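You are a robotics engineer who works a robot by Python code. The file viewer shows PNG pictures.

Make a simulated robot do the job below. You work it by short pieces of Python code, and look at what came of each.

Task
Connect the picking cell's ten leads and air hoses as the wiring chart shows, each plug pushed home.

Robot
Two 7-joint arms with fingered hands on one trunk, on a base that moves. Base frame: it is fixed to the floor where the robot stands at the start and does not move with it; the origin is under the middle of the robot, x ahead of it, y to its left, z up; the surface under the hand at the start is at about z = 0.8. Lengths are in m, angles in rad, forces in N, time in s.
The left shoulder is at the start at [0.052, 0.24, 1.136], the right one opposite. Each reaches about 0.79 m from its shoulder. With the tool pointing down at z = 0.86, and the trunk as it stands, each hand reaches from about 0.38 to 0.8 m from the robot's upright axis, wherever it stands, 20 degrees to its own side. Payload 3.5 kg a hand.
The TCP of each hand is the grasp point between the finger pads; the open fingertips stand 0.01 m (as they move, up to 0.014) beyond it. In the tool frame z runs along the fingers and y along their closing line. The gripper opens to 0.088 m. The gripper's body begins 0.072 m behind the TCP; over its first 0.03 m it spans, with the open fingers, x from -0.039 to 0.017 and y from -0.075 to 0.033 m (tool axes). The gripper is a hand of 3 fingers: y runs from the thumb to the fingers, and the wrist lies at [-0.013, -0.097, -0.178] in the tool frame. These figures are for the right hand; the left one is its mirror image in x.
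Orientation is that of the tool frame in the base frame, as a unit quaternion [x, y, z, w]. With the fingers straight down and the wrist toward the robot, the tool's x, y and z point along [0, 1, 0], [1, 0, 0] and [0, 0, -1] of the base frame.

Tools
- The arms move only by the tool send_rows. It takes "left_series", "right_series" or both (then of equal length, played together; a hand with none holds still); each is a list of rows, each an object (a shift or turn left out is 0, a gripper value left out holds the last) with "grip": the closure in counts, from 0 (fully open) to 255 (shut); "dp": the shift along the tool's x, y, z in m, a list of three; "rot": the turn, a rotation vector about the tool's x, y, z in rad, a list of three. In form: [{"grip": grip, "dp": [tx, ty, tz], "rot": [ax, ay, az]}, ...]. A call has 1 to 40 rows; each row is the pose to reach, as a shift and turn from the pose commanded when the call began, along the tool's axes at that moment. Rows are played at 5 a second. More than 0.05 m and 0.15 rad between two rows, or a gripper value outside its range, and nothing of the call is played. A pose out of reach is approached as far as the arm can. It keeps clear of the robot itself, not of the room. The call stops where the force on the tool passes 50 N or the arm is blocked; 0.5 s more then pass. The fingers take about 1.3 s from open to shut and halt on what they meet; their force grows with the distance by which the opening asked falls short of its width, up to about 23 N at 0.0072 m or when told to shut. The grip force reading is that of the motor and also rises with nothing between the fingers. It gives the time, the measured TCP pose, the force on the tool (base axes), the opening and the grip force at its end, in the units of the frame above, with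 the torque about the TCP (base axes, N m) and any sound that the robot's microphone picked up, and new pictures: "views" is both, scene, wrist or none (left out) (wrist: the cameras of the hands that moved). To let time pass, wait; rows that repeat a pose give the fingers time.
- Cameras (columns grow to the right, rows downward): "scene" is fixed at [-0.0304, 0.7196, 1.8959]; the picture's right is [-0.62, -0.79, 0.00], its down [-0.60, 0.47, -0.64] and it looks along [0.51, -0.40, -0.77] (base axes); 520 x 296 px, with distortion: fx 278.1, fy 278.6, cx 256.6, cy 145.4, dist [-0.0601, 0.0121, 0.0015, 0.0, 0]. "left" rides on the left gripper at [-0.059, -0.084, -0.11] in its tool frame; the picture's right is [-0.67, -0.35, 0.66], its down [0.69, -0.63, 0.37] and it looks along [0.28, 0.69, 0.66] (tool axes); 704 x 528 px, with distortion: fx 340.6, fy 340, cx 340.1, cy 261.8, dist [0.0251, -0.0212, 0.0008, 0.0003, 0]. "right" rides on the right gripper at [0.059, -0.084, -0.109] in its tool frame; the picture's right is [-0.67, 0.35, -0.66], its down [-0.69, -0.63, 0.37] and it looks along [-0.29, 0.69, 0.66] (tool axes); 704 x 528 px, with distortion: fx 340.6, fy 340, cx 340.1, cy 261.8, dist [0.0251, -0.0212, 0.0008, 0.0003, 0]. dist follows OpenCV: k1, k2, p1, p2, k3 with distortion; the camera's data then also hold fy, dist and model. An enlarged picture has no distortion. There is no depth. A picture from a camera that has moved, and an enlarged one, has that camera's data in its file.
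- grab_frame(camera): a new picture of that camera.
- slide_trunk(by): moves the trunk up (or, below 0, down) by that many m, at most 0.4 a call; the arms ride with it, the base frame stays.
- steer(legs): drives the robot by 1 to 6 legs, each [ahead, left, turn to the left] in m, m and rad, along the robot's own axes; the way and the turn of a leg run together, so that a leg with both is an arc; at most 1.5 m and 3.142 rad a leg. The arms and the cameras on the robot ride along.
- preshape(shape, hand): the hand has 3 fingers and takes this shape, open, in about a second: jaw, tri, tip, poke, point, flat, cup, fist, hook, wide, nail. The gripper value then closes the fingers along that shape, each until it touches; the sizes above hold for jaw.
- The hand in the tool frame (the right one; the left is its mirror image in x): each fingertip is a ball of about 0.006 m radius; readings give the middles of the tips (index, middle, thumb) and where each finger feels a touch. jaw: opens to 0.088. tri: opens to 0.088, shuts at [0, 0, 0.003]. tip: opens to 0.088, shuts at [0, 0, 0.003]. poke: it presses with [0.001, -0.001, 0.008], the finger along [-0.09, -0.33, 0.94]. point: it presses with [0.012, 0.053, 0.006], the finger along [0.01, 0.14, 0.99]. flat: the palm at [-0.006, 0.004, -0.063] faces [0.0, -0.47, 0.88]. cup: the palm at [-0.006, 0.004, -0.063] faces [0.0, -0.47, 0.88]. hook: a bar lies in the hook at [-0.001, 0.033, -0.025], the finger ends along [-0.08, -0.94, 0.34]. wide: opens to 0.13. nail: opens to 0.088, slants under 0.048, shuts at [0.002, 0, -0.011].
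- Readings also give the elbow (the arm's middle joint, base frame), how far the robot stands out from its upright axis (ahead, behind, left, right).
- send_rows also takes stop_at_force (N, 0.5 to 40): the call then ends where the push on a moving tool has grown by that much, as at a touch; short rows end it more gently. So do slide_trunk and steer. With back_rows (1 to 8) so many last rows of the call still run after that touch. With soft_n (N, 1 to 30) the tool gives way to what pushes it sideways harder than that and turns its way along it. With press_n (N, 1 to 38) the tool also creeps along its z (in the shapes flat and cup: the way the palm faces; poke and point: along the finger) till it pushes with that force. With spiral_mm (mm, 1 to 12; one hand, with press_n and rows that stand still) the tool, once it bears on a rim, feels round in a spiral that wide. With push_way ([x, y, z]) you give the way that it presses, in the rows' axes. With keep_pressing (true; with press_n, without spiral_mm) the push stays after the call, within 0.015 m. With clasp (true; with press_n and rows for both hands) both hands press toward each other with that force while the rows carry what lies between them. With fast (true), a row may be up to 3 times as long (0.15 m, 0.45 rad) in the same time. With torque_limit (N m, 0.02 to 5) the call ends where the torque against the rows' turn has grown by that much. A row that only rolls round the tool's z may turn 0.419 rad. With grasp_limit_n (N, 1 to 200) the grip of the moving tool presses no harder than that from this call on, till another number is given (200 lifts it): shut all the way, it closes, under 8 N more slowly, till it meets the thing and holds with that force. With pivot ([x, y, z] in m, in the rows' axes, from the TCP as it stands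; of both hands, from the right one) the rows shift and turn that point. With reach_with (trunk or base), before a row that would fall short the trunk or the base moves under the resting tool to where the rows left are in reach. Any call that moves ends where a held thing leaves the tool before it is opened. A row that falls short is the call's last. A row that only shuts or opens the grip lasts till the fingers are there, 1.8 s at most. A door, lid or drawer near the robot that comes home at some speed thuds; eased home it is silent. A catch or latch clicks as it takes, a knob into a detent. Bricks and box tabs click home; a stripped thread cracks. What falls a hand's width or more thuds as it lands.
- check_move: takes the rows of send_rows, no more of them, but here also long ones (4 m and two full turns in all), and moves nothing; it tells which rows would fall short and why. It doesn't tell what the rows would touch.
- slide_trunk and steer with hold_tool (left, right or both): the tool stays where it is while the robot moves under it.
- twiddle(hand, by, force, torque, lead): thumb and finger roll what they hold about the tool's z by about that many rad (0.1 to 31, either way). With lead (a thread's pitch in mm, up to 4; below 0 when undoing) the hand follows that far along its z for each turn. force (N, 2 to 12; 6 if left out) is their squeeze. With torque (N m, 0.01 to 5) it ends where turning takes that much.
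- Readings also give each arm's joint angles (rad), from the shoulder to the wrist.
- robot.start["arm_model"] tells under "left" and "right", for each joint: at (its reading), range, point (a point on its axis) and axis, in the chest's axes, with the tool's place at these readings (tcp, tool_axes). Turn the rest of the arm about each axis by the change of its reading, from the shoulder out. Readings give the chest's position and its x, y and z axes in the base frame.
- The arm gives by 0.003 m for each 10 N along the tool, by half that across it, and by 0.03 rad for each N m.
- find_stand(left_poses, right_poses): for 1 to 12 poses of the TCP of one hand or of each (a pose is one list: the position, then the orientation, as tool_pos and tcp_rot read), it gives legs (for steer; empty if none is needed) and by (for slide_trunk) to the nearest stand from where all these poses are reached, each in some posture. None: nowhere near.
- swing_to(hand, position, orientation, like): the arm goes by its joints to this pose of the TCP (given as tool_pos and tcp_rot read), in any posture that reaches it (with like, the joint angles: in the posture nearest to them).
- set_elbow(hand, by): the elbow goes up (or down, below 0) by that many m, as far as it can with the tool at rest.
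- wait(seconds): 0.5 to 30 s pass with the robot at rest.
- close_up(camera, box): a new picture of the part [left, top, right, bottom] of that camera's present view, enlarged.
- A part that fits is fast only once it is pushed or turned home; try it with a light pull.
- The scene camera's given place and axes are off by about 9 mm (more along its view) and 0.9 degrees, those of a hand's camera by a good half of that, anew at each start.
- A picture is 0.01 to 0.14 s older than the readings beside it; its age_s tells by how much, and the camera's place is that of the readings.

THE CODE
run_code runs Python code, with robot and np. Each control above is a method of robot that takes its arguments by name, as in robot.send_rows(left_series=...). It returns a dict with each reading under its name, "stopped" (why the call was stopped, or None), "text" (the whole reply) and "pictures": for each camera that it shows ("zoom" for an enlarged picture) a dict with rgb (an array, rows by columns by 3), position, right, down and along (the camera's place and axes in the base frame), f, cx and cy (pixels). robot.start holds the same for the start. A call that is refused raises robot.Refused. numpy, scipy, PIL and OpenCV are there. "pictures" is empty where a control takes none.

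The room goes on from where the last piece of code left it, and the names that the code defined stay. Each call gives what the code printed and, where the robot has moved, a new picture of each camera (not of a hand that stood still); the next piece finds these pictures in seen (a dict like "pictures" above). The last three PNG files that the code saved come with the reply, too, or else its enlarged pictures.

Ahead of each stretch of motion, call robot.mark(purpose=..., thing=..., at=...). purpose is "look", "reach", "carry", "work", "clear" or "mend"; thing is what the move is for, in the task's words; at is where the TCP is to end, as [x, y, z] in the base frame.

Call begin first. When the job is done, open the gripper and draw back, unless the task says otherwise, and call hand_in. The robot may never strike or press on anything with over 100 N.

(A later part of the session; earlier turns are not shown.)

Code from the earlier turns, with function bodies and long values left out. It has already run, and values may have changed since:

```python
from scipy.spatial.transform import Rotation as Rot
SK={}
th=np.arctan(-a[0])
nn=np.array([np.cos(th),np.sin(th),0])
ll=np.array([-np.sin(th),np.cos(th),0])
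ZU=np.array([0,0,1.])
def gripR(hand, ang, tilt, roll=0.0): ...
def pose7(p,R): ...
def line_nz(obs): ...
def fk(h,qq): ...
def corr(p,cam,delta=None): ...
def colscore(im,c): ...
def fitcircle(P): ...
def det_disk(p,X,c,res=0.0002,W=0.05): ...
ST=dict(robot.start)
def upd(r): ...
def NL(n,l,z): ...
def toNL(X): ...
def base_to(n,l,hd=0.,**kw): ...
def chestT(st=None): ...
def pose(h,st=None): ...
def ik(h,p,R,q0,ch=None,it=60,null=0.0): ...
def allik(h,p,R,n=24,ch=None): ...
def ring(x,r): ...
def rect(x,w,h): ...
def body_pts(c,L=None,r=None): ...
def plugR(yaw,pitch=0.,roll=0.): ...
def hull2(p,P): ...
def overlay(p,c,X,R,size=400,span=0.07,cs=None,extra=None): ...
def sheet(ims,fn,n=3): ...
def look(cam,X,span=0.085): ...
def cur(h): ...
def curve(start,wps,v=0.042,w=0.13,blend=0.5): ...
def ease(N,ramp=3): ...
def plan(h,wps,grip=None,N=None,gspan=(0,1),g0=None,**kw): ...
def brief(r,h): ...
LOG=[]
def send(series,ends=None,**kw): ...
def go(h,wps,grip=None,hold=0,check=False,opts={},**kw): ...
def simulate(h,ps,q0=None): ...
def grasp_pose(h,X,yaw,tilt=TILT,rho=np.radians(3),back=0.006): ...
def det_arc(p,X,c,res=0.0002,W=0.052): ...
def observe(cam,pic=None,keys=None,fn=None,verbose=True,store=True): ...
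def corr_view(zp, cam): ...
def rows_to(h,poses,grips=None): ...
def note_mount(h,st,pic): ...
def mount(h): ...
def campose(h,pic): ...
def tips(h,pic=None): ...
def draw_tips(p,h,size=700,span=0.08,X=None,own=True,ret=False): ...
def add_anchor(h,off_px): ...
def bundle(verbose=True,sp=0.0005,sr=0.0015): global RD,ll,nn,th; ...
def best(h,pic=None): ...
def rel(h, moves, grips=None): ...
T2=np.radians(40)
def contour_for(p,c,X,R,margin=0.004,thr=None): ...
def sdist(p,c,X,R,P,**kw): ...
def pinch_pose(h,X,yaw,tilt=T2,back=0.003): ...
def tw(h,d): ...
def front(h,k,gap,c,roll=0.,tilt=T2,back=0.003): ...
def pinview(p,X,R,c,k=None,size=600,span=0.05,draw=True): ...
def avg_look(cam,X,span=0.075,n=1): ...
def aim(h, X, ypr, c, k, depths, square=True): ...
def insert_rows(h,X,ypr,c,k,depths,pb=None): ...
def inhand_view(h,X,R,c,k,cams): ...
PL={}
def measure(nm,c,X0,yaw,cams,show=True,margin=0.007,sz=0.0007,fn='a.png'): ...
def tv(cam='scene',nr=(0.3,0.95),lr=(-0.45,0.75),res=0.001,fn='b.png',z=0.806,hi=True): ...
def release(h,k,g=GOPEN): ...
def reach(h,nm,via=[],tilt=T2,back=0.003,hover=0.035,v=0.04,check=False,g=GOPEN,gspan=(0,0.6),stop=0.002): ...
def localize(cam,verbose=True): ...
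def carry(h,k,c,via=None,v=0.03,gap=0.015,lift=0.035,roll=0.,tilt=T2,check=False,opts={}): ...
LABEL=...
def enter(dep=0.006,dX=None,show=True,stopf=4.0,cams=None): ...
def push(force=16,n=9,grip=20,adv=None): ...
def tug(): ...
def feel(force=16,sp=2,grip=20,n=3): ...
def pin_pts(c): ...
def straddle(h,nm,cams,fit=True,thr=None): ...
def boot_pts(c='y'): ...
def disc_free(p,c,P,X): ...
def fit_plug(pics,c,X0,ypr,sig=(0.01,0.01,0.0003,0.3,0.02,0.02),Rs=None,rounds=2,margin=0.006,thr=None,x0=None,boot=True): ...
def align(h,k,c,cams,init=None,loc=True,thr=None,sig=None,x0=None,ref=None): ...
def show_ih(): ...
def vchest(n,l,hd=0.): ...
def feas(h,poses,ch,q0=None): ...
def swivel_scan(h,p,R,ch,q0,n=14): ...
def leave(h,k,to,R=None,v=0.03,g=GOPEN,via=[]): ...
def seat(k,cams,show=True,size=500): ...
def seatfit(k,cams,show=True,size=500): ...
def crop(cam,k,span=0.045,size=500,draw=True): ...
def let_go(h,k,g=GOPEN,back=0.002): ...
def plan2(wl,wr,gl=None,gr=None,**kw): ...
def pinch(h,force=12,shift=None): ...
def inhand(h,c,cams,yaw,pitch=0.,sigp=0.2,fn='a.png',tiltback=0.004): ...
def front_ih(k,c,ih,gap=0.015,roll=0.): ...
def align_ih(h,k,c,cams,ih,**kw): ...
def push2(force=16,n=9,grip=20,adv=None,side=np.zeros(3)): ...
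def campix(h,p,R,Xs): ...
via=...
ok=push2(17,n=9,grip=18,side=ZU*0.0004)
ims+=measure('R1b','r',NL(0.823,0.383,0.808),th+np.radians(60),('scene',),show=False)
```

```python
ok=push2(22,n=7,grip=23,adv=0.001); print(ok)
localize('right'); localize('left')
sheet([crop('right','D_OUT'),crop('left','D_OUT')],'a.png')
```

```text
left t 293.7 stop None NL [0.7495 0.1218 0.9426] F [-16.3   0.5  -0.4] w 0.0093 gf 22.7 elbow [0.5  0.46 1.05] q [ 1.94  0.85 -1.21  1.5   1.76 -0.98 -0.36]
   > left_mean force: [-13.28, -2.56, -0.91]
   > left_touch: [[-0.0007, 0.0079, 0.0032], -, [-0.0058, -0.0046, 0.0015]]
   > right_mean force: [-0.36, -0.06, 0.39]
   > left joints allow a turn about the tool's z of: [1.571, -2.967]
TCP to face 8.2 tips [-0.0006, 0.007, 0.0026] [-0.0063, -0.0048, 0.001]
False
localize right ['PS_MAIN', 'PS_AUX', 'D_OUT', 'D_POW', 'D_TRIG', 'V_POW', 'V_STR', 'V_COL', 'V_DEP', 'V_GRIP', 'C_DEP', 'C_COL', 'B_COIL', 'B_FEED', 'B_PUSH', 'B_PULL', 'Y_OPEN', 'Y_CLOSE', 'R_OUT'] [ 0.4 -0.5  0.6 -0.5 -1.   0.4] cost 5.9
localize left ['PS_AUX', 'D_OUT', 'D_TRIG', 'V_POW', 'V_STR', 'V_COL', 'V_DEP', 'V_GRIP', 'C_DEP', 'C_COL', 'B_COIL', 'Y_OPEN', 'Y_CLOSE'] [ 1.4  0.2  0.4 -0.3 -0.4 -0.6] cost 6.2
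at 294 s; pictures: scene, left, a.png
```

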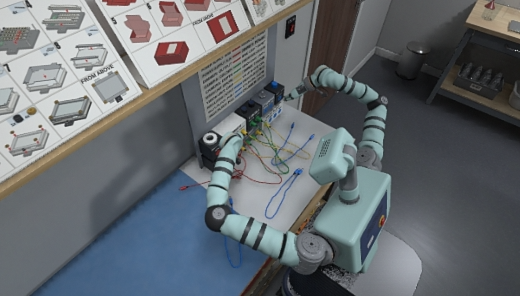

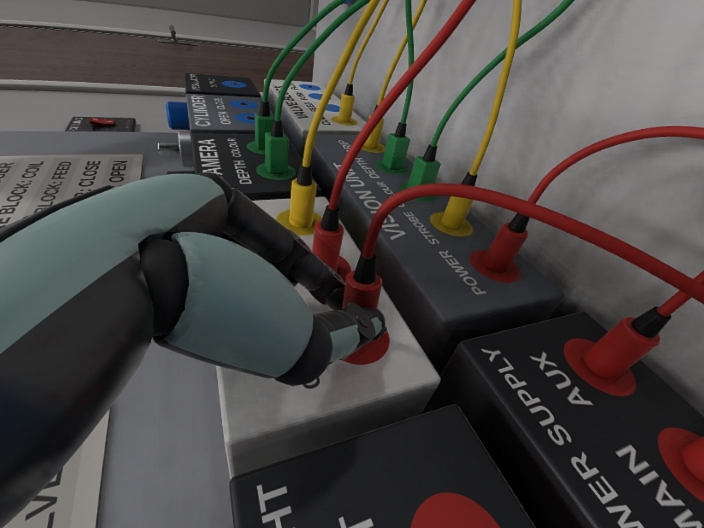

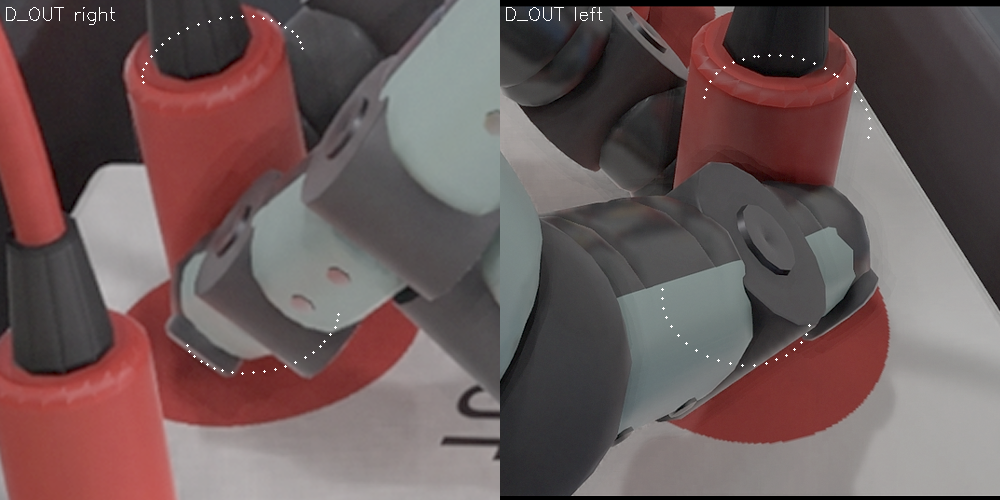

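```python
seatfit('D_OUT',('left','right'))
print(toNL(best('left')[0]), LOG[-1]['text'][:1500])
```

```text
D_OUT shoulder - socket [-3.2 -0.8  0.2] ypr [ 7.5  0.4 -0. ]
[0.7485 0.1215 0.9431] clock: 293.7
left_tool_pos: [0.6969, 0.3015, 0.9426]
left_tcp_rot: [0.941, 0.12, 0.314, -0.038]
left_ft_force: [-15.9, -3.5, -0.4]
left_mean force: [-13.28, -2.56, -0.91]
left_ft_torque: [0.02, 0.09, -0.08]
left_width: 0.0093
left_gripper_force: 22.7
left_shape: tip
left_fingertips: [[-0.0006, 0.007, 0.0026], [0.0068, -0.0021, -0.0493], [-0.0063, -0.0048, 0.001]]
left_touch: [[-0.0007, 0.0079, 0.0032], -, [-0.0058, -0.0046, 0.0015]]
left_joint angles: [1.939, 0.848, -1.211, 1.504, 1.761, -0.979, -0.356]
left_elbow: [0.3684, 0.5666, 1.0537]
right_tool_pos: [0.6871, -0.0236, 1.0415]
right_tcp_rot: [0.0, 0.94, 0.002, 0.34]
right_ft_force: [-0.3, -0.7, 0.2]
right_mean force: [-0.36, -0.06, 0.39]
right_ft_torque: [0.0, 0.0, 0.0]
right_width: 0.0233
right_gripper_force: 0.1
right_shape: tip
right_fingertips: [[0.0004, 0.0169, 0.003], [-0.0066, -0.0033, -0.0398], [0.0001, -0.0179, 0.0022]]
right_joint angles: [1.435, 1.73, -0.569, 1.817, 2.279, -1.232, -0.634]
right_elbow: [0.3881, -0.2983, 1.0703]
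left joints allow a turn about the tool's z of: [1.571, -2.967]
trunk travel left (down, up): [-0.091, 0.364]
robot x, y, heading: [0.045, 0.1424, 0.25]
stands out: [0.683, 0.259, 0.392, 0.581]
chest position: [0.1132, 0.1619, 0.9983]
chest axes: [[0.9113, 0.23, -0.3415], [-0.2443, 0.9697, 0.0009], [0.3314, 0.0826, 0.9399]]
at 294 s; pictures: a.png
```

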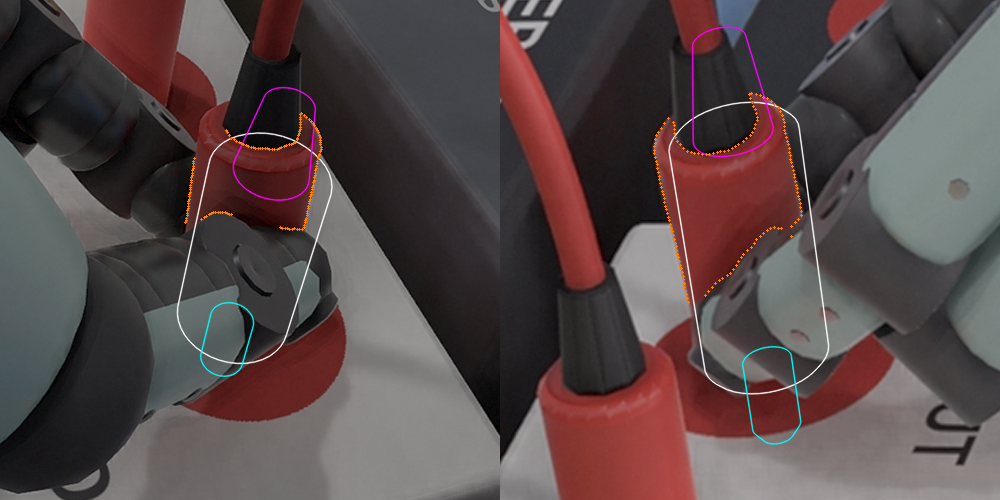

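```python
h='left'; p,R=best(h); tgt=SK['D_OUT']-nn*0.0385+ll*0.0003+ZU*0.0022; d=tgt-p; print(toNL(d))
robot.mark(purpose='mend',thing='red lead plug in DIMMER: OUTPUT',at=[float(v) for v in tgt])
b=-nn*0.003
r=send({h:rel(h,[b*0.7,b,b,b+(d-b)*0.25,b+(d-b)*0.6,b+(d-b)*0.9,d],[225,184,184,184,184,184,184])})
localize('right'); localize('left')
seatfit('D_OUT',('left','right'))
p,R=best(h); print('tips vs socket',[np.round(toNL(p+R@np.array(t)-SK['D_OUT'])*1000,1) for t in ST['left_fingertips']])
```

```text
[-0.0303  0.0015 -0.0025]
left t 296.2 stop None NL [0.7237 0.1244 0.9375] F [ 0.6 -0.2 -0.6] w 0.024 gf 0.1 elbow [0.49 0.48 1.06] q [ 1.94  0.91 -1.22  1.66  1.68 -0.98 -0.22]
   > left joints allow a turn about the tool's z of: [3.84, -2.793]
localize right ['PS_MAIN', 'PS_AUX', 'D_OUT', 'D_POW', 'D_TRIG', 'V_POW', 'V_STR', 'V_COL', 'V_DEP', 'V_GRIP', 'C_DEP', 'C_COL', 'B_COIL', 'B_FEED', 'B_PUSH', 'B_PULL', 'Y_OPEN', 'Y_CLOSE', 'R_OUT'] [ 0.6  0.3  0.5 -0.2  0.7 -1.9] cost 6.1
localize left ['PS_MAIN', 'PS_AUX', 'V_POW', 'V_STR', 'V_COL', 'V_DEP', 'V_GRIP', 'C_DEP', 'C_COL', 'B_COIL', 'B_FEED', 'B_PUSH', 'B_PULL', 'Y_OPEN', 'Y_CLOSE', 'R_OUT'] [-0.5 -0.8 -0.2  0.4  0.1  0. ] cost 8.1
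D_OUT shoulder - socket [-3.2  0.2 -0.2] ypr [ 2.4  2.4 -0. ]
tips vs socket [array([-29.7, -17.4,  -3.8]), array([-50.7,   4.5,  35.2]), array([-30.9,  21.1,  -3.2])]
at 296 s; pictures: scene, left, a.png
```

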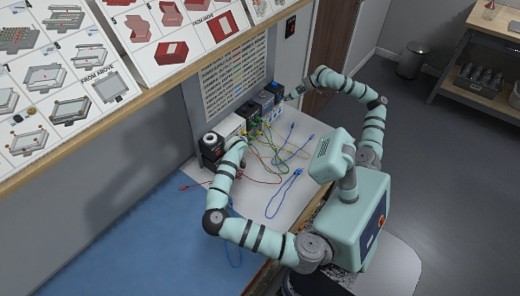

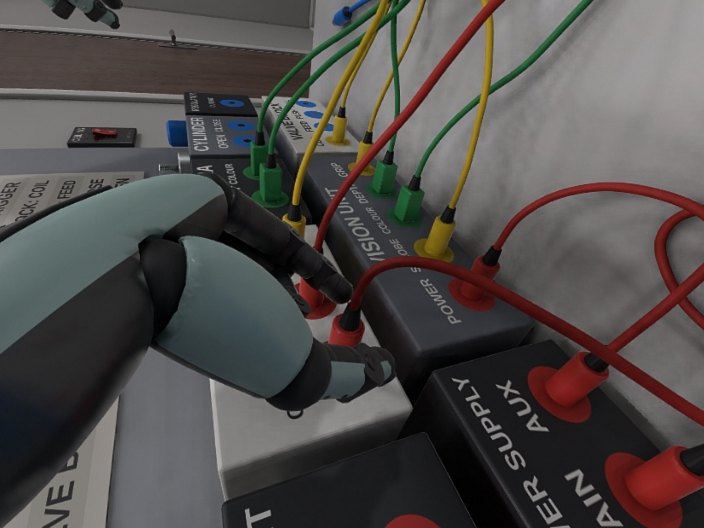

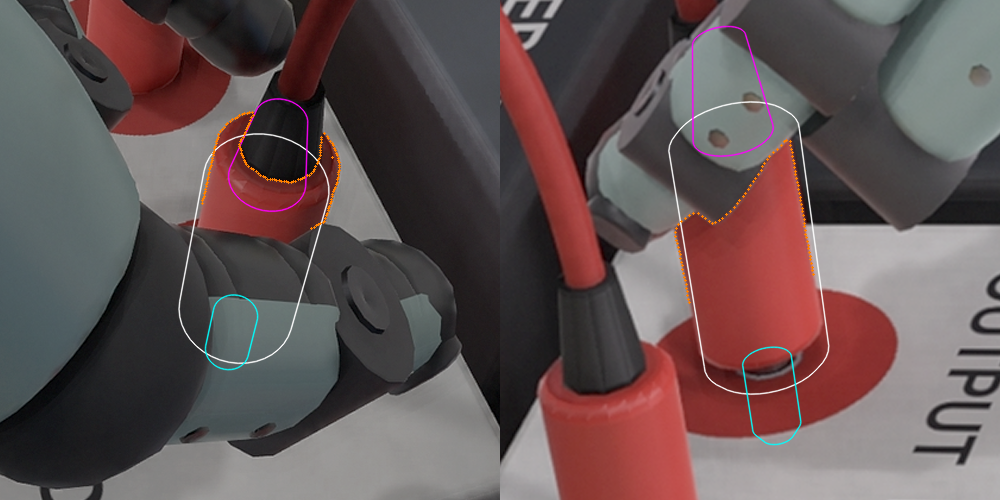

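```python
d=-nn*0.0063-ll*0.0013+ZU*0.0028
r=send({h:rel(h,[d*0.7,d,d,d,d,d],[184,190,210,230,255,255])},grasp_limit_n=14)
localize('right'); localize('left')
seatfit('D_OUT',('left','right'))
p,R=best(h); print('tips vs socket',[np.round(toNL(p+R@np.array(t)-SK['D_OUT'])*1000,1) for t in ST['left_fingertips']])
```

```text
left t 299.2 stop None NL [0.7176 0.1229 0.9411] F [-1.6  1.  -0.7] w 0.0062 gf 5.5 elbow [0.49 0.47 1.06] q [ 1.95  0.91 -1.22  1.68  1.68 -0.98 -0.19]
   > left_mean force: [0.27, 0.52, 0.24]
   > left_touch: [[-0.0005, 0.0037, 0.0043], -, [-0.0007, -0.0008, 0.0036]]
   > right_mean force: [-0.02, 0.04, 0.02]
   > left joints allow a turn about the tool's z of: [3.84, -2.793]
localize right ['PS_MAIN', 'PS_AUX', 'D_OUT', 'D_POW', 'D_TRIG', 'V_POW', 'V_STR', 'V_COL', 'V_DEP', 'V_GRIP', 'C_DEP', 'C_COL', 'B_COIL', 'B_FEED', 'B_PUSH', 'B_PULL', 'Y_OPEN', 'Y_CLOSE', 'R_OUT'] [ 0.3  0.5  1.  -0.   0.5 -1.7] cost 6.5
localize left ['PS_MAIN', 'PS_AUX', 'D_OUT', 'V_POW', 'V_STR', 'V_COL', 'V_DEP', 'V_GRIP', 'C_DEP', 'C_COL', 'B_COIL', 'B_FEED', 'B_PUSH', 'B_PULL', 'Y_OPEN', 'Y_CLOSE', 'R_OUT'] [-0.6  0.8  1.3  2.  -1.7 -1.7] cost 9.6
D_OUT shoulder - socket [-3.4 -0.6 -0.2] ypr [-0.   4.4 -0. ]
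tips vs socket [array([-38.4,  -7.7,  -0.4]), array([-61.7,   3.2,  43.4]), array([-38.8,   6.2,   1.7])]
at 299 s; pictures: scene, left, a.png
```

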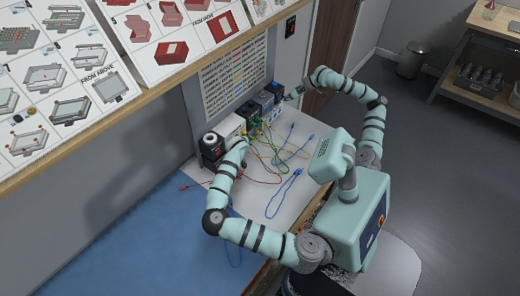

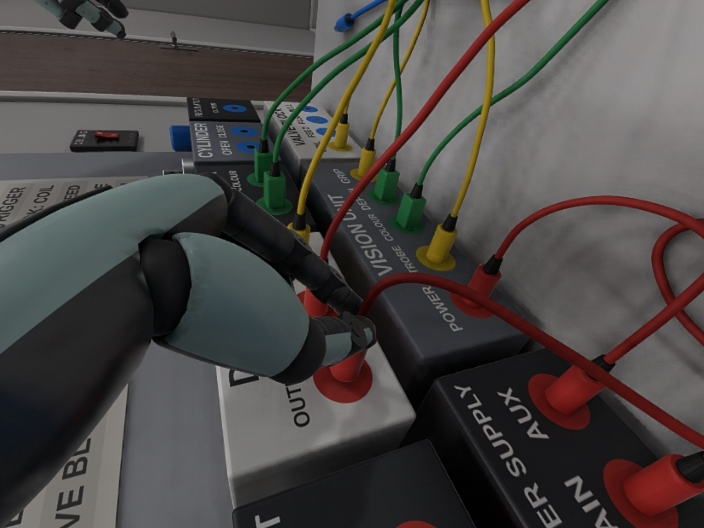

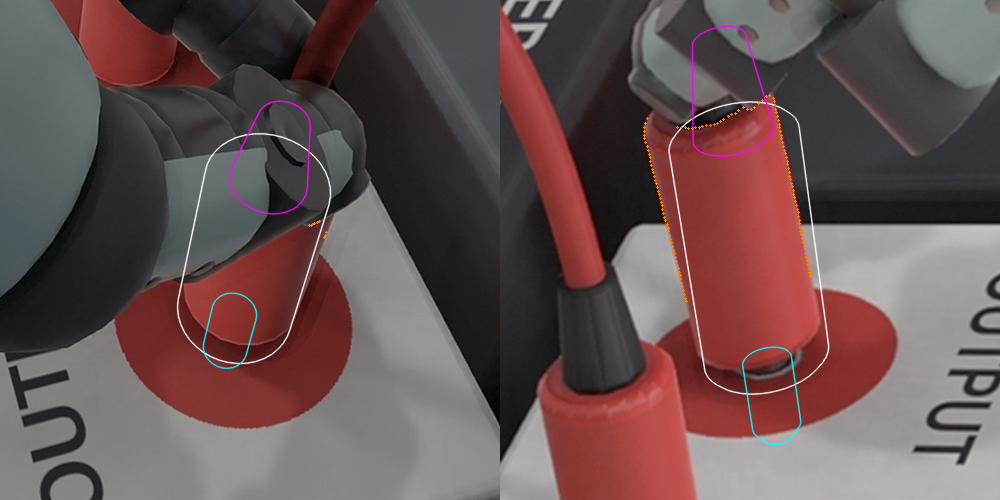

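```python
robot.mark(purpose='work',thing='red lead plug into DIMMER: OUTPUT',at=[float(v) for v in SK['D_OUT']-nn*0.033])
ok=push2(21,n=9,grip=18,adv=0.005,side=ll*0.001); print(ok)
localize('right'); localize('left')
seatfit('D_OUT',('left','right'))
p,R=best(h); print('tips vs socket',[np.round(toNL(p+R@np.array(t)-SK['D_OUT'])*1000,1) for t in ST['left_fingertips']])
```

```text
left t 301.5 stop None NL [0.7287 0.1232 0.9445] F [-14.5   2.    6.8] w 0.0034 gf 4.6 elbow [0.49 0.47 1.06] q [ 1.94  0.88 -1.21  1.6   1.73 -0.99 -0.27]
   > left_mean force: [-14.84, -3.21, 5.72]
   > left_touch: [[-0.0032, 0.006, 0.008], -, [-0.0038, -0.0034, 0.0055]]
   > right_mean force: [-0.18, 0.01, -0.03]
   > left joints allow a turn about the tool's z of: [3.84, -2.967]
TCP to face 27.9 tips [-0.0019, 0.0064, 0.0032] [-0.0069, -0.0036, 0.002]
False
localize right ['PS_MAIN', 'PS_AUX', 'D_OUT', 'D_POW', 'D_TRIG', 'V_POW', 'V_STR', 'V_COL', 'V_DEP', 'V_GRIP', 'C_DEP', 'C_COL', 'B_COIL', 'B_FEED', 'B_PUSH', 'B_PULL', 'Y_OPEN', 'Y_CLOSE', 'R_OUT'] [ 0.3 -1.   1.7  0.2 -0.9  0.1] cost 8.9
localize left ['PS_MAIN', 'PS_AUX', 'D_OUT', 'V_POW', 'V_STR', 'V_COL', 'V_DEP', 'V_GRIP', 'C_DEP', 'C_COL', 'B_COIL', 'B_FEED', 'B_PUSH', 'B_PULL', 'Y_OPEN', 'Y_CLOSE', 'R_OUT'] [ 0.1  0.1  0.7  3.6 -0.3  1.8] cost 9.9
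D_OUT shoulder - socket [-3.2 -0.5 -0.8] ypr [ 1.2  9.  -0. ]
tips vs socket [array([-27.4,  -5.7,   3.4]), array([-49.4,   3.7,  48. ]), array([-32.2,   4.3,   1.3])]
at 301 s; pictures: scene, left, a.png
```

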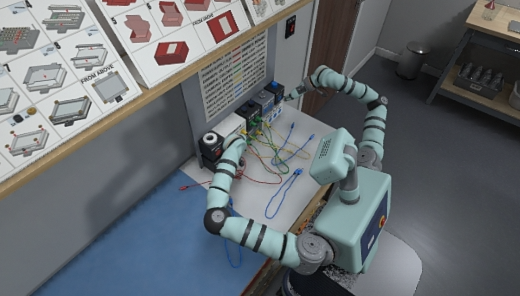

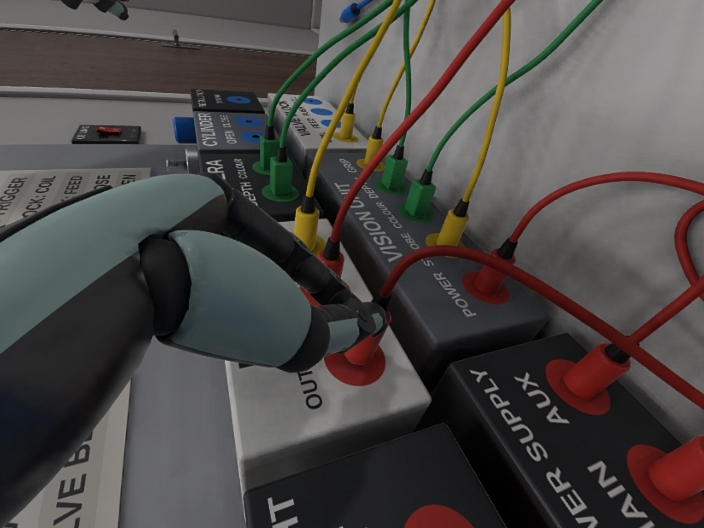

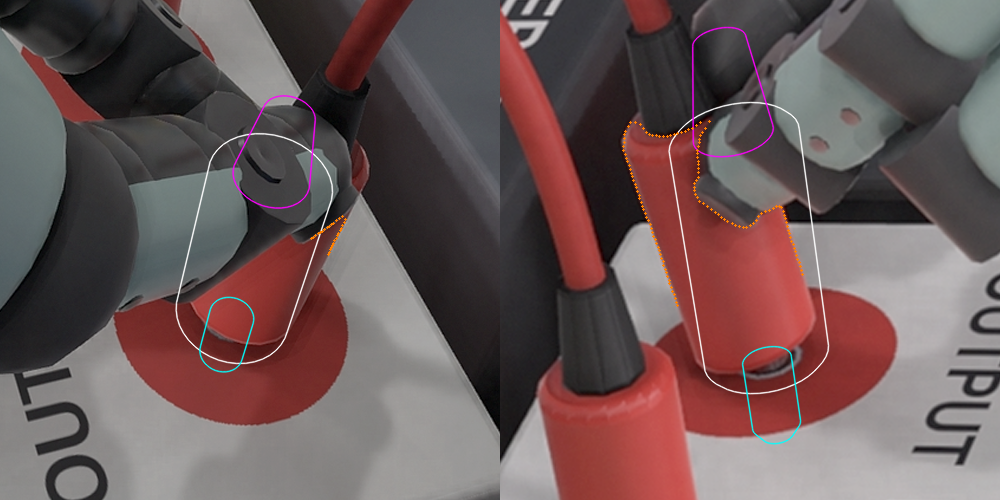

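```python
h='left'; p,R=best(h); Rn=gripR('left',th,np.radians(66)); w=Rot.from_matrix(Rn@R.T).as_rotvec()
spring=nn*0.004+ll*0.0005-ZU*0.0038
tgt=SK['D_OUT']-nn*0.041+ZU*0.0; d=tgt-p-spring; print(toNL(d),np.degrees(np.linalg.norm(w)))
b=-nn*0.007+ZU*0.003
mv=[(b*0.7,w*0),(b,w*0)]+[(b+(d-b)*min(1,u*1.5),w*u) for u in (0.1,0.3,0.53,0.76,0.93,1.0)]
rows=rel(h,mv,[225,190,190,190,190,190,190,190])
print(robot.check_move(left_series=rows)['text'])
robot.mark(purpose='mend',thing='red lead plug in DIMMER: OUTPUT',at=[float(v) for v in tgt])
r=send({h:rows})
localize('right'); localize('left')
seatfit('D_OUT',('left','right'))
p,R=best(h); print('tips vs socket',[np.round(toNL(p+R@np.array(t)-SK['D_OUT'])*1000,1) for t in ST['left_fingertips']])
```

```text
[-0.0171 -0.0013 -0.0032] 29.117953311141793
every row is in reach
left fingertips at the last pose, as now bent (base frame): [[0.671, 0.288, 0.935], [0.629, 0.288, 0.963], [0.665, 0.298, 0.93]]
left t 304.2 stop None NL [0.7176 0.1221 0.9373] F [-0.   1.1  0.2] w 0.0232 gf 0.1 elbow [0.48 0.5  1.01] q [ 1.74  0.93 -1.16  1.97  0.82 -0.96  0.09]
   > left joints allow a turn about the tool's z of: [4.887, -2.269]
localize right ['RL_IN', 'PS_MAIN', 'PS_AUX', 'D_OUT', 'D_POW', 'D_TRIG', 'V_POW', 'V_STR', 'V_COL', 'V_DEP', 'V_GRIP', 'C_DEP', 'C_COL', 'B_COIL', 'B_FEED', 'B_PUSH', 'B_PULL', 'Y_OPEN', 'Y_CLOSE', 'R_OUT'] [ 0.  -0.2 -0.1 -0.8  0.3 -0.1] cost 4.6
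localize left ['PS_AUX', 'D_OUT', 'D_POW', 'D_TRIG', 'V_POW', 'V_STR', 'V_COL', 'V_DEP', 'V_GRIP', 'C_DEP', 'C_COL', 'B_COIL', 'B_PUSH', 'B_PULL', 'Y_OPEN', 'Y_CLOSE', 'R_OUT'] [-1.6  1.1  0.7  0.2 -0.3  0.1] cost 9.0
D_OUT shoulder - socket [-3.3  0.  -0.5] ypr [ 0.9  3.8 -0. ]
tips vs socket [array([-36.8, -17.8,  -3.5]), array([-72.3,   2.2,  21. ]), array([-38. ,  17.7,  -2.7])]
at 304 s; pictures: scene, left, a.png
```

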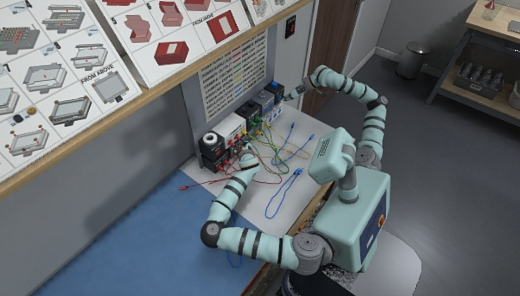

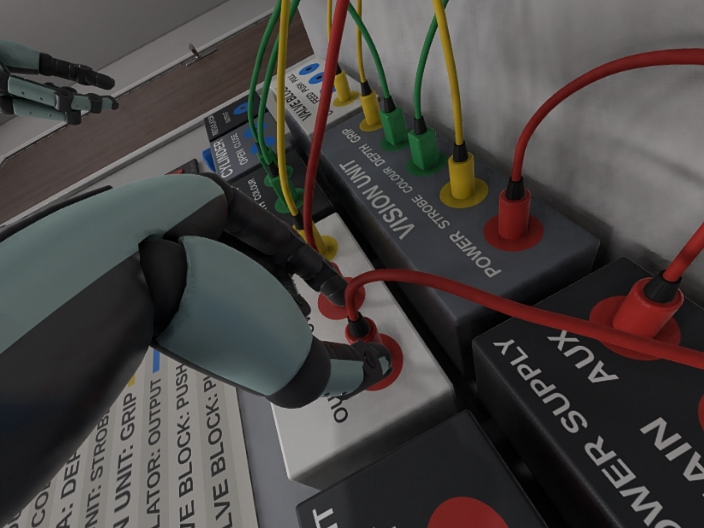

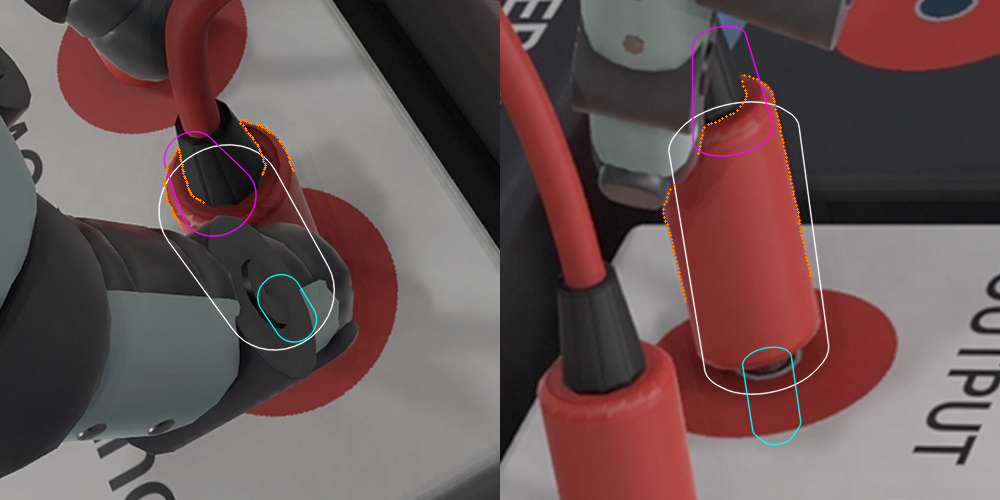

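```python
d=nn*0.0015+ZU*0.0003
r=send({h:rel(h,[d*0.5,d,d,d,d],[195,212,232,255,255])},grasp_limit_n=16)
robot.mark(purpose='work',thing='red lead plug into DIMMER: OUTPUT',at=[float(v) for v in SK['D_OUT']-nn*0.033])
ok=push2(12,n=5,grip=20,adv=0.002,side=ZU*0.0005); print(ok)
localize('right'); localize('left')
seatfit('D_OUT',('left','right'))
p,R=best(h); print('tips vs socket',[np.round(toNL(p+R@np.array(t)-SK['D_OUT'])*1000,1) for t in ST['left_fingertips']])
```

```text
left t 306.3 stop None NL [0.719  0.1219 0.9363] F [0.1 0.4 1. ] w 0.0085 gf 15.9 elbow [0.49 0.5  1.  ] q [ 1.74  0.93 -1.16  1.96  0.82 -0.95  0.09]
   > left_mean force: [-0.92, -0.09, 0.91]
   > left_touch: [[-0.0018, 0.0029, 0.0022], -, [-0.0014, -0.0033, 0.0026]]
   > right_mean force: [-0.14, 0.47, 0.0]
   > left joints allow a turn about the tool's z of: [4.887, -2.269]
left t 307.5 stop None NL [0.7223 0.122  0.9376] F [-10.   -0.9  -0.2] w 0.0061 gf 19.5 elbow [0.49 0.5  1.01] q [ 1.74  0.93 -1.17  1.94  0.83 -0.93  0.07]
   > left_touch: [[-0.0009, 0.004, 0.0039], -, [-0.0011, -0.0039, 0.0022]]
   > left joints allow a turn about the tool's z of: [4.887, -2.269]
   > heard: snap
TCP to face 34.8 tips [-0.0009, 0.0067, 0.0035] [-0.0004, -0.0068, 0.0004]
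True
localize right ['RL_IN', 'PS_MAIN', 'PS_AUX', 'D_OUT', 'D_POW', 'D_TRIG', 'V_POW', 'V_STR', 'V_COL', 'V_DEP', 'V_GRIP', 'C_DEP', 'C_COL', 'B_COIL', 'B_FEED', 'B_PUSH', 'B_PULL', 'Y_OPEN', 'Y_CLOSE', 'R_OUT'] [-0.5  0.4 -0.3  0.5 -1.3 -0.6] cost 6.6
localize left ['PS_AUX', 'D_OUT', 'D_POW', 'D_TRIG', 'V_POW', 'V_STR', 'V_COL', 'V_DEP', 'V_GRIP', 'C_DEP', 'C_COL', 'B_COIL', 'B_PUSH', 'B_PULL', 'Y_OPEN', 'Y_CLOSE', 'R_OUT'] [-1.4  0.7  1.   0.1  1.3  0.3] cost 10.2
D_OUT shoulder - socket [-0.9 -0.3 -0.2] ypr [ 0.1  4.1 -0. ]
tips vs socket [array([-32. ,  -7.4,  -3.4]), array([-76.9,   1.4,  25.6]), array([-34.6,   6.1,  -1.7])]
at 308 s; pictures: scene, left, a.png
```

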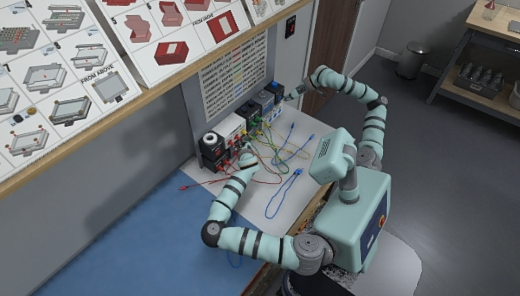

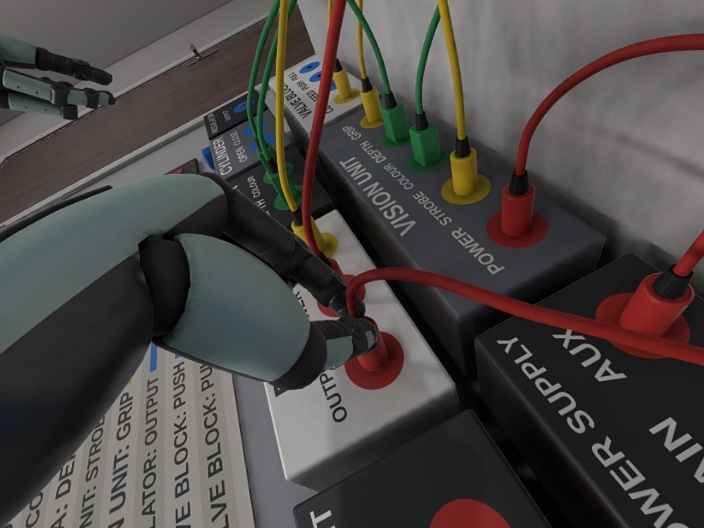

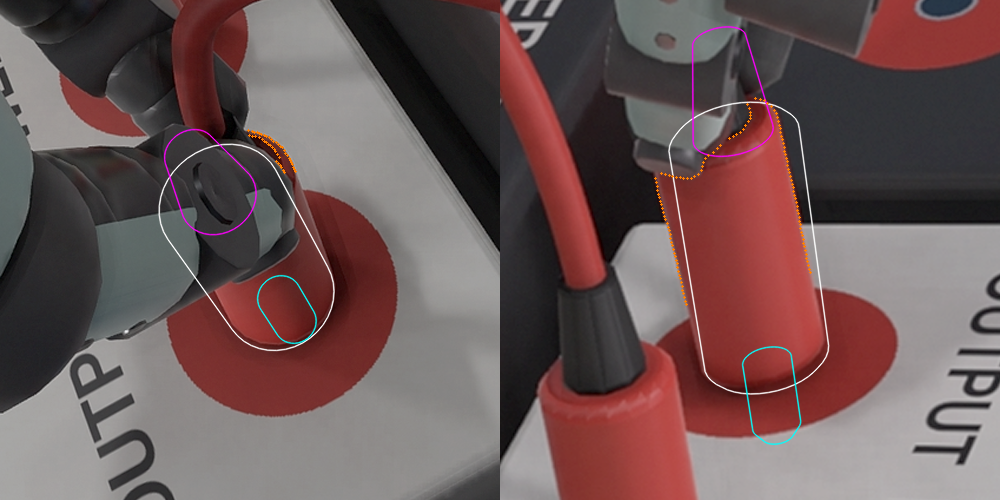

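```python
ok=push2(15,n=5,grip=20,adv=0.0005,side=ZU*0.002); print(ok)
localize('right'); localize('left')
seatfit('D_OUT',('left','right'))
p,R=best(h); print('tips vs socket',[np.round(toNL(p+R@np.array(t)-SK['D_OUT'])*1000,1) for t in ST['left_fingertips']])
tv(lr=(0.05,0.5),nr=(0.6,0.92),res=0.0005)
```

```text
left t 308.7 stop None NL [0.7248 0.1205 0.9406] F [-15.1   0.2   0.6] w 0.0061 gf 20.3 elbow [0.48 0.5  1.01] q [ 1.75  0.92 -1.17  1.92  0.84 -0.92  0.06]
   > left_touch: [[-0.001, 0.0037, 0.0042], -, [-0.0014, -0.0041, 0.0019]]
   > left joints allow a turn about the tool's z of: [4.887, -2.269]
TCP to face 32.3 tips [-0.0009, 0.0067, 0.0035] [-0.0004, -0.0068, 0.0004]
False
localize right ['RL_IN', 'PS_MAIN', 'PS_AUX', 'D_OUT', 'D_POW', 'D_TRIG', 'V_POW', 'V_STR', 'V_COL', 'V_DEP', 'V_GRIP', 'C_DEP', 'C_COL', 'B_COIL', 'B_FEED', 'B_PUSH', 'B_PULL', 'Y_OPEN', 'Y_CLOSE', 'R_OUT'] [-0.3  0.5 -0.6  0.5 -0.5  0.6] cost 5.6
localize left ['PS_AUX', 'D_OUT', 'D_POW', 'D_TRIG', 'V_POW', 'V_STR', 'V_COL', 'V_DEP', 'V_GRIP', 'C_DEP', 'C_COL', 'B_COIL', 'B_PUSH', 'B_PULL', 'Y_OPEN', 'Y_CLOSE', 'R_OUT'] [-1.8  1.9 -0.5  0.4 -0.5 -0.4] cost 12.0
D_OUT shoulder - socket [ 0.4 -0.3  0.3] ypr [-0.3  1.1  0. ]
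tips vs socket [array([-29.4,  -8.8,  -1.5]), array([-74.3,  -0.1,  27.5]), array([-32.1,   4.6,   0.3])]
at 309 s; pictures: scene, a.png, b.png
```

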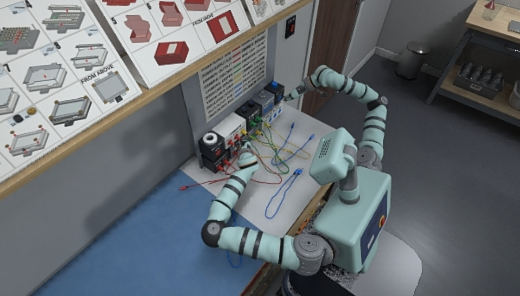

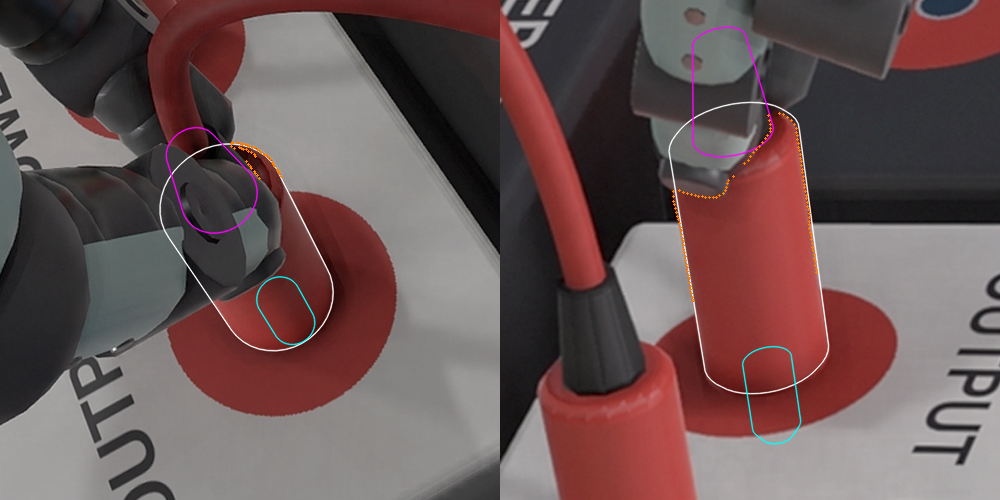

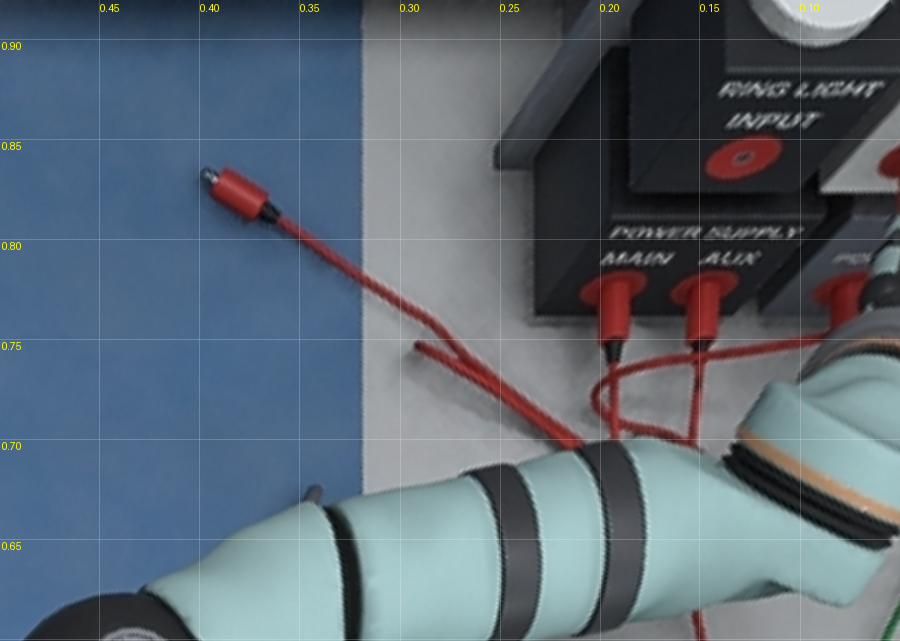

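```python
h='left'
ims=measure('R1b','r',NL(0.821,0.381,0.808),th+np.radians(60),('scene',),show=False)
robot.mark(purpose='clear',thing='plug in '+LABEL['D_OUT'],at=[float(v) for v in pose(h)[0]+ZU*0.025-nn*0.012])
b=-nn*0.005; u=-nn*0.35+ZU*0.94
r=send({h:rel(h,[b*0.7,b,b+u*0.005,b+u*0.015,b+u*0.028],[225,191,191,191,191])})
r=reach('left','R1b',via=[(NL(0.685,0.2,0.99),gripR('left',th+0.2,np.radians(50))),(NL(0.76,0.34,0.93),gripR('left',th+0.7,T2))],back=0.005,stop=0.005,hover=0.04,g=191)
sh=straddle('left','R1b',('left','scene')); print(toNL(sh)*1000)
localize('right'); ims=seatfit('D_OUT',('right','scene'),show=False); sheet(ims,'c.png')
```

```text
R1b NL [0.8212 0.3809 0.808 ] yaw rel 59.1
left t 310.2 stop None NL [0.7152 0.1222 0.9651] F [-0.5  0.3 -0.5] w 0.0233 gf 0.0 elbow [0.48 0.5  1.03] q [ 1.81  0.95 -1.15  1.97  0.91 -0.98  0.08]
   > left joints allow a turn about the tool's z of: [4.887, -2.443]
left t 313.7 stop None NL [0.8207 0.3772 0.8155] F [-0.2 -0.  -0.4] w 0.0233 gf 0.0 elbow [0.46 0.53 1.  ] q [ 1.68  1.04 -1.32  1.5   1.05 -1.23  0.69]
   > left joints allow a turn about the tool's z of: [1.396, -2.094]
   err [2.1 0.5 1. ] [ 3.5  2.3 -0.3]
refit [0.8214 0.3811 0.8065] 57.8
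tips vs plug [[0.2, -17.9, 5.5], [-1.1, 17.7, 6.6]] hand yaw 59.5
[-0.3623 -0.4206  0.    ]
localize right ['RL_IN', 'PS_MAIN', 'PS_AUX', 'D_OUT', 'D_POW', 'D_TRIG', 'V_POW', 'V_STR', 'V_COL', 'V_DEP', 'V_GRIP', 'C_DEP', 'C_COL', 'B_COIL', 'B_FEED', 'B_PUSH', 'B_PULL', 'Y_OPEN', 'Y_CLOSE', 'R_OUT'] [-0.1  0.9 -0.4  0.6 -1.7 -0.6] cost 6.9
D_OUT shoulder - socket [-0.  -0.4  0.2] ypr [-0.7  0.8  0. ]
at 314 s; pictures: scene, left, a.png, c.png
```

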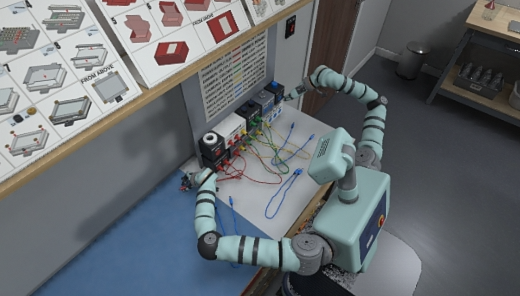

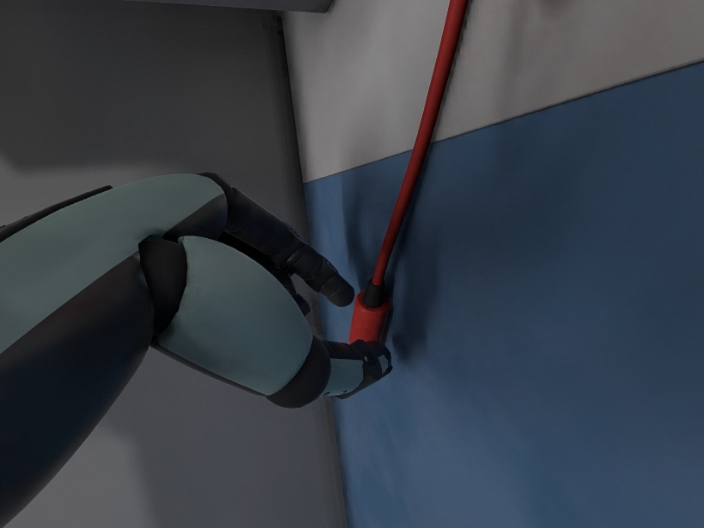

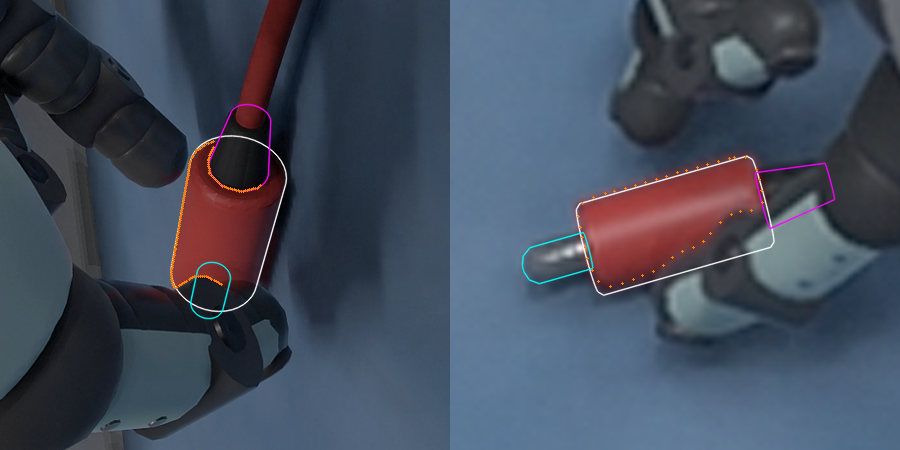

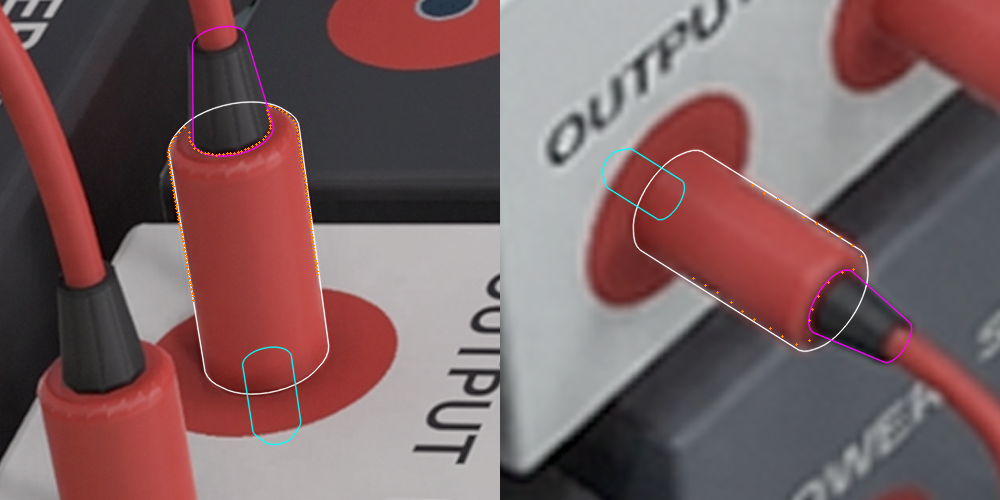

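```python
robot.mark(purpose='reach',thing='red lead plug',at=[float(v) for v in NL(0.819,0.375,0.81)])
a_=plugR(PL['R1b'][2])[:,0]
r=pinch('left',shift=-a_*0.002)
via=[(NL(0.76,0.335,0.92),gripR('left',th+0.6,T2)),(NL(0.69,0.25,0.955),gripR('left',th+0.15,T2))]
carry('left','RL_IN','r',via=via,lift=0.05,check=True)
X=PL['R1b'][1]
sheet([overlay(corr_view(look(cm,X,0.08),cm),'r',X,plugR(PL['R1b'][2]),450,0.07) for cm in ('left','scene')],'a.png')
```

```text
left t 316.1 stop None NL [0.8189 0.3733 0.8104] F [-0.7 -1.3  3.3] w 0.013 gf 11.8 elbow [0.47 0.53 0.99] q [ 1.67  1.03 -1.32  1.5   1.03 -1.23  0.71]
   > left_mean force: [0.46, -0.18, 2.14]
   > left_touch: [[-0.0008, 0.0082, 0.0049], -, [-0.0001, -0.0073, 0.0019]]
   > right_mean force: [-0.05, -0.02, 0.2]
   > left joints allow a turn about the tool's z of: [1.396, -2.094]
tips [[-0.0007, 0.0086, 0.0033], [0.0068, -0.0022, -0.0476], [-0.0002, -0.0113, 0.0024]]
13 rows; every row is in reach
left fingertips at the last pose, as now bent (base frame): [[0.648, 0.361, 0.934], [0.619, 0.365, 0.979], [0.644, 0.38, 0.935]]
(array([ 1.8237,  1.1333, -1.1513,  1.7987,  1.7293, -0.9301, -0.3819]), np.float64(0.00010643863985020006), array([0.456 , 0.5344, 1.0465]))
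at 316 s; pictures: scene, left, a.png
```

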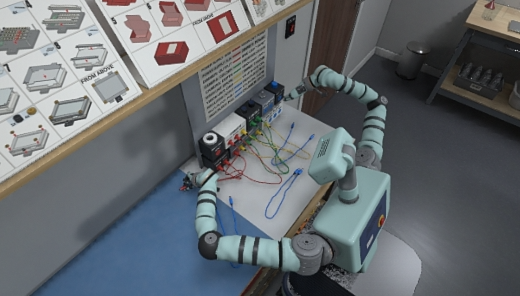

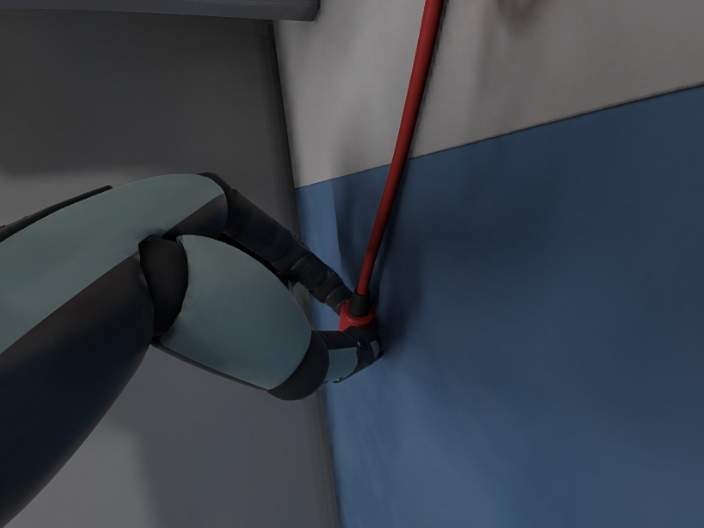

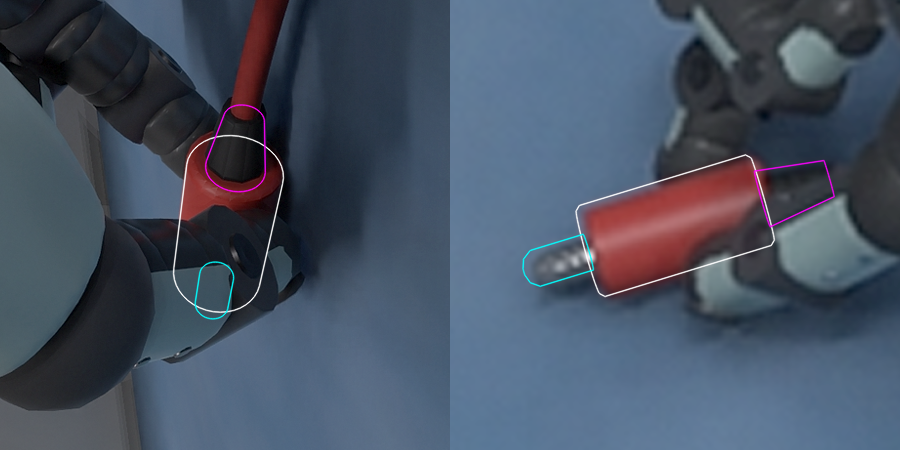

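```python
r=carry('left','RL_IN','r',via=via,lift=0.05,gap=0.018)
p,R=best('left')
align('left','RL_IN','r',('left','right'),init=(p+nn*0.006-ZU*0.001,(th,0,0)),sig=(0.003,0.002,0.002,0.05,0.15,0.01))
```

```text
left t 319.2 stop None NL [0.7119 0.1997 0.9364] F [-0.9  0.6  0.1] w 0.0104 gf 5.8 elbow [0.46 0.54 1.05] q [ 1.83  1.14 -1.14  1.83  1.72 -0.95 -0.35]
   > left_touch: [[-0.0007, 0.0057, 0.0032], -, [-0.001, -0.0069, 0.0028]]
   > left joints allow a turn about the tool's z of: [3.84, -3.142]
   err [-1.3  1.  -2. ] [ 0.6  2.9 -1.7]
localize left ['RL_IN', 'PS_MAIN', 'PS_AUX', 'V_STR', 'V_COL', 'V_DEP', 'V_GRIP', 'C_DEP', 'C_COL', 'B_COIL', 'B_FEED', 'B_PUSH', 'B_PULL', 'Y_OPEN', 'Y_CLOSE', 'R_OUT'] [-0.6  0.9  0.6  1.   1.4 -3.2] cost 8.7
localize right ['RL_IN', 'PS_MAIN', 'PS_AUX', 'D_OUT', 'D_POW', 'D_TRIG', 'V_POW', 'V_STR', 'V_COL', 'V_DEP', 'V_GRIP', 'C_DEP', 'C_COL', 'B_COIL', 'B_FEED', 'B_PUSH', 'B_PULL', 'Y_OPEN', 'Y_CLOSE', 'R_OUT'] [-0.2  1.  -0.3  0.6 -1.7 -0.5] cost 7.4
in hand: centre-TCP [ 6.6  1.  -2.5] ypr [-1.4  0.9  0. ] tip-socket [-15.8   1.7  -3.3]
at 319 s; pictures: scene, left, a.png
```

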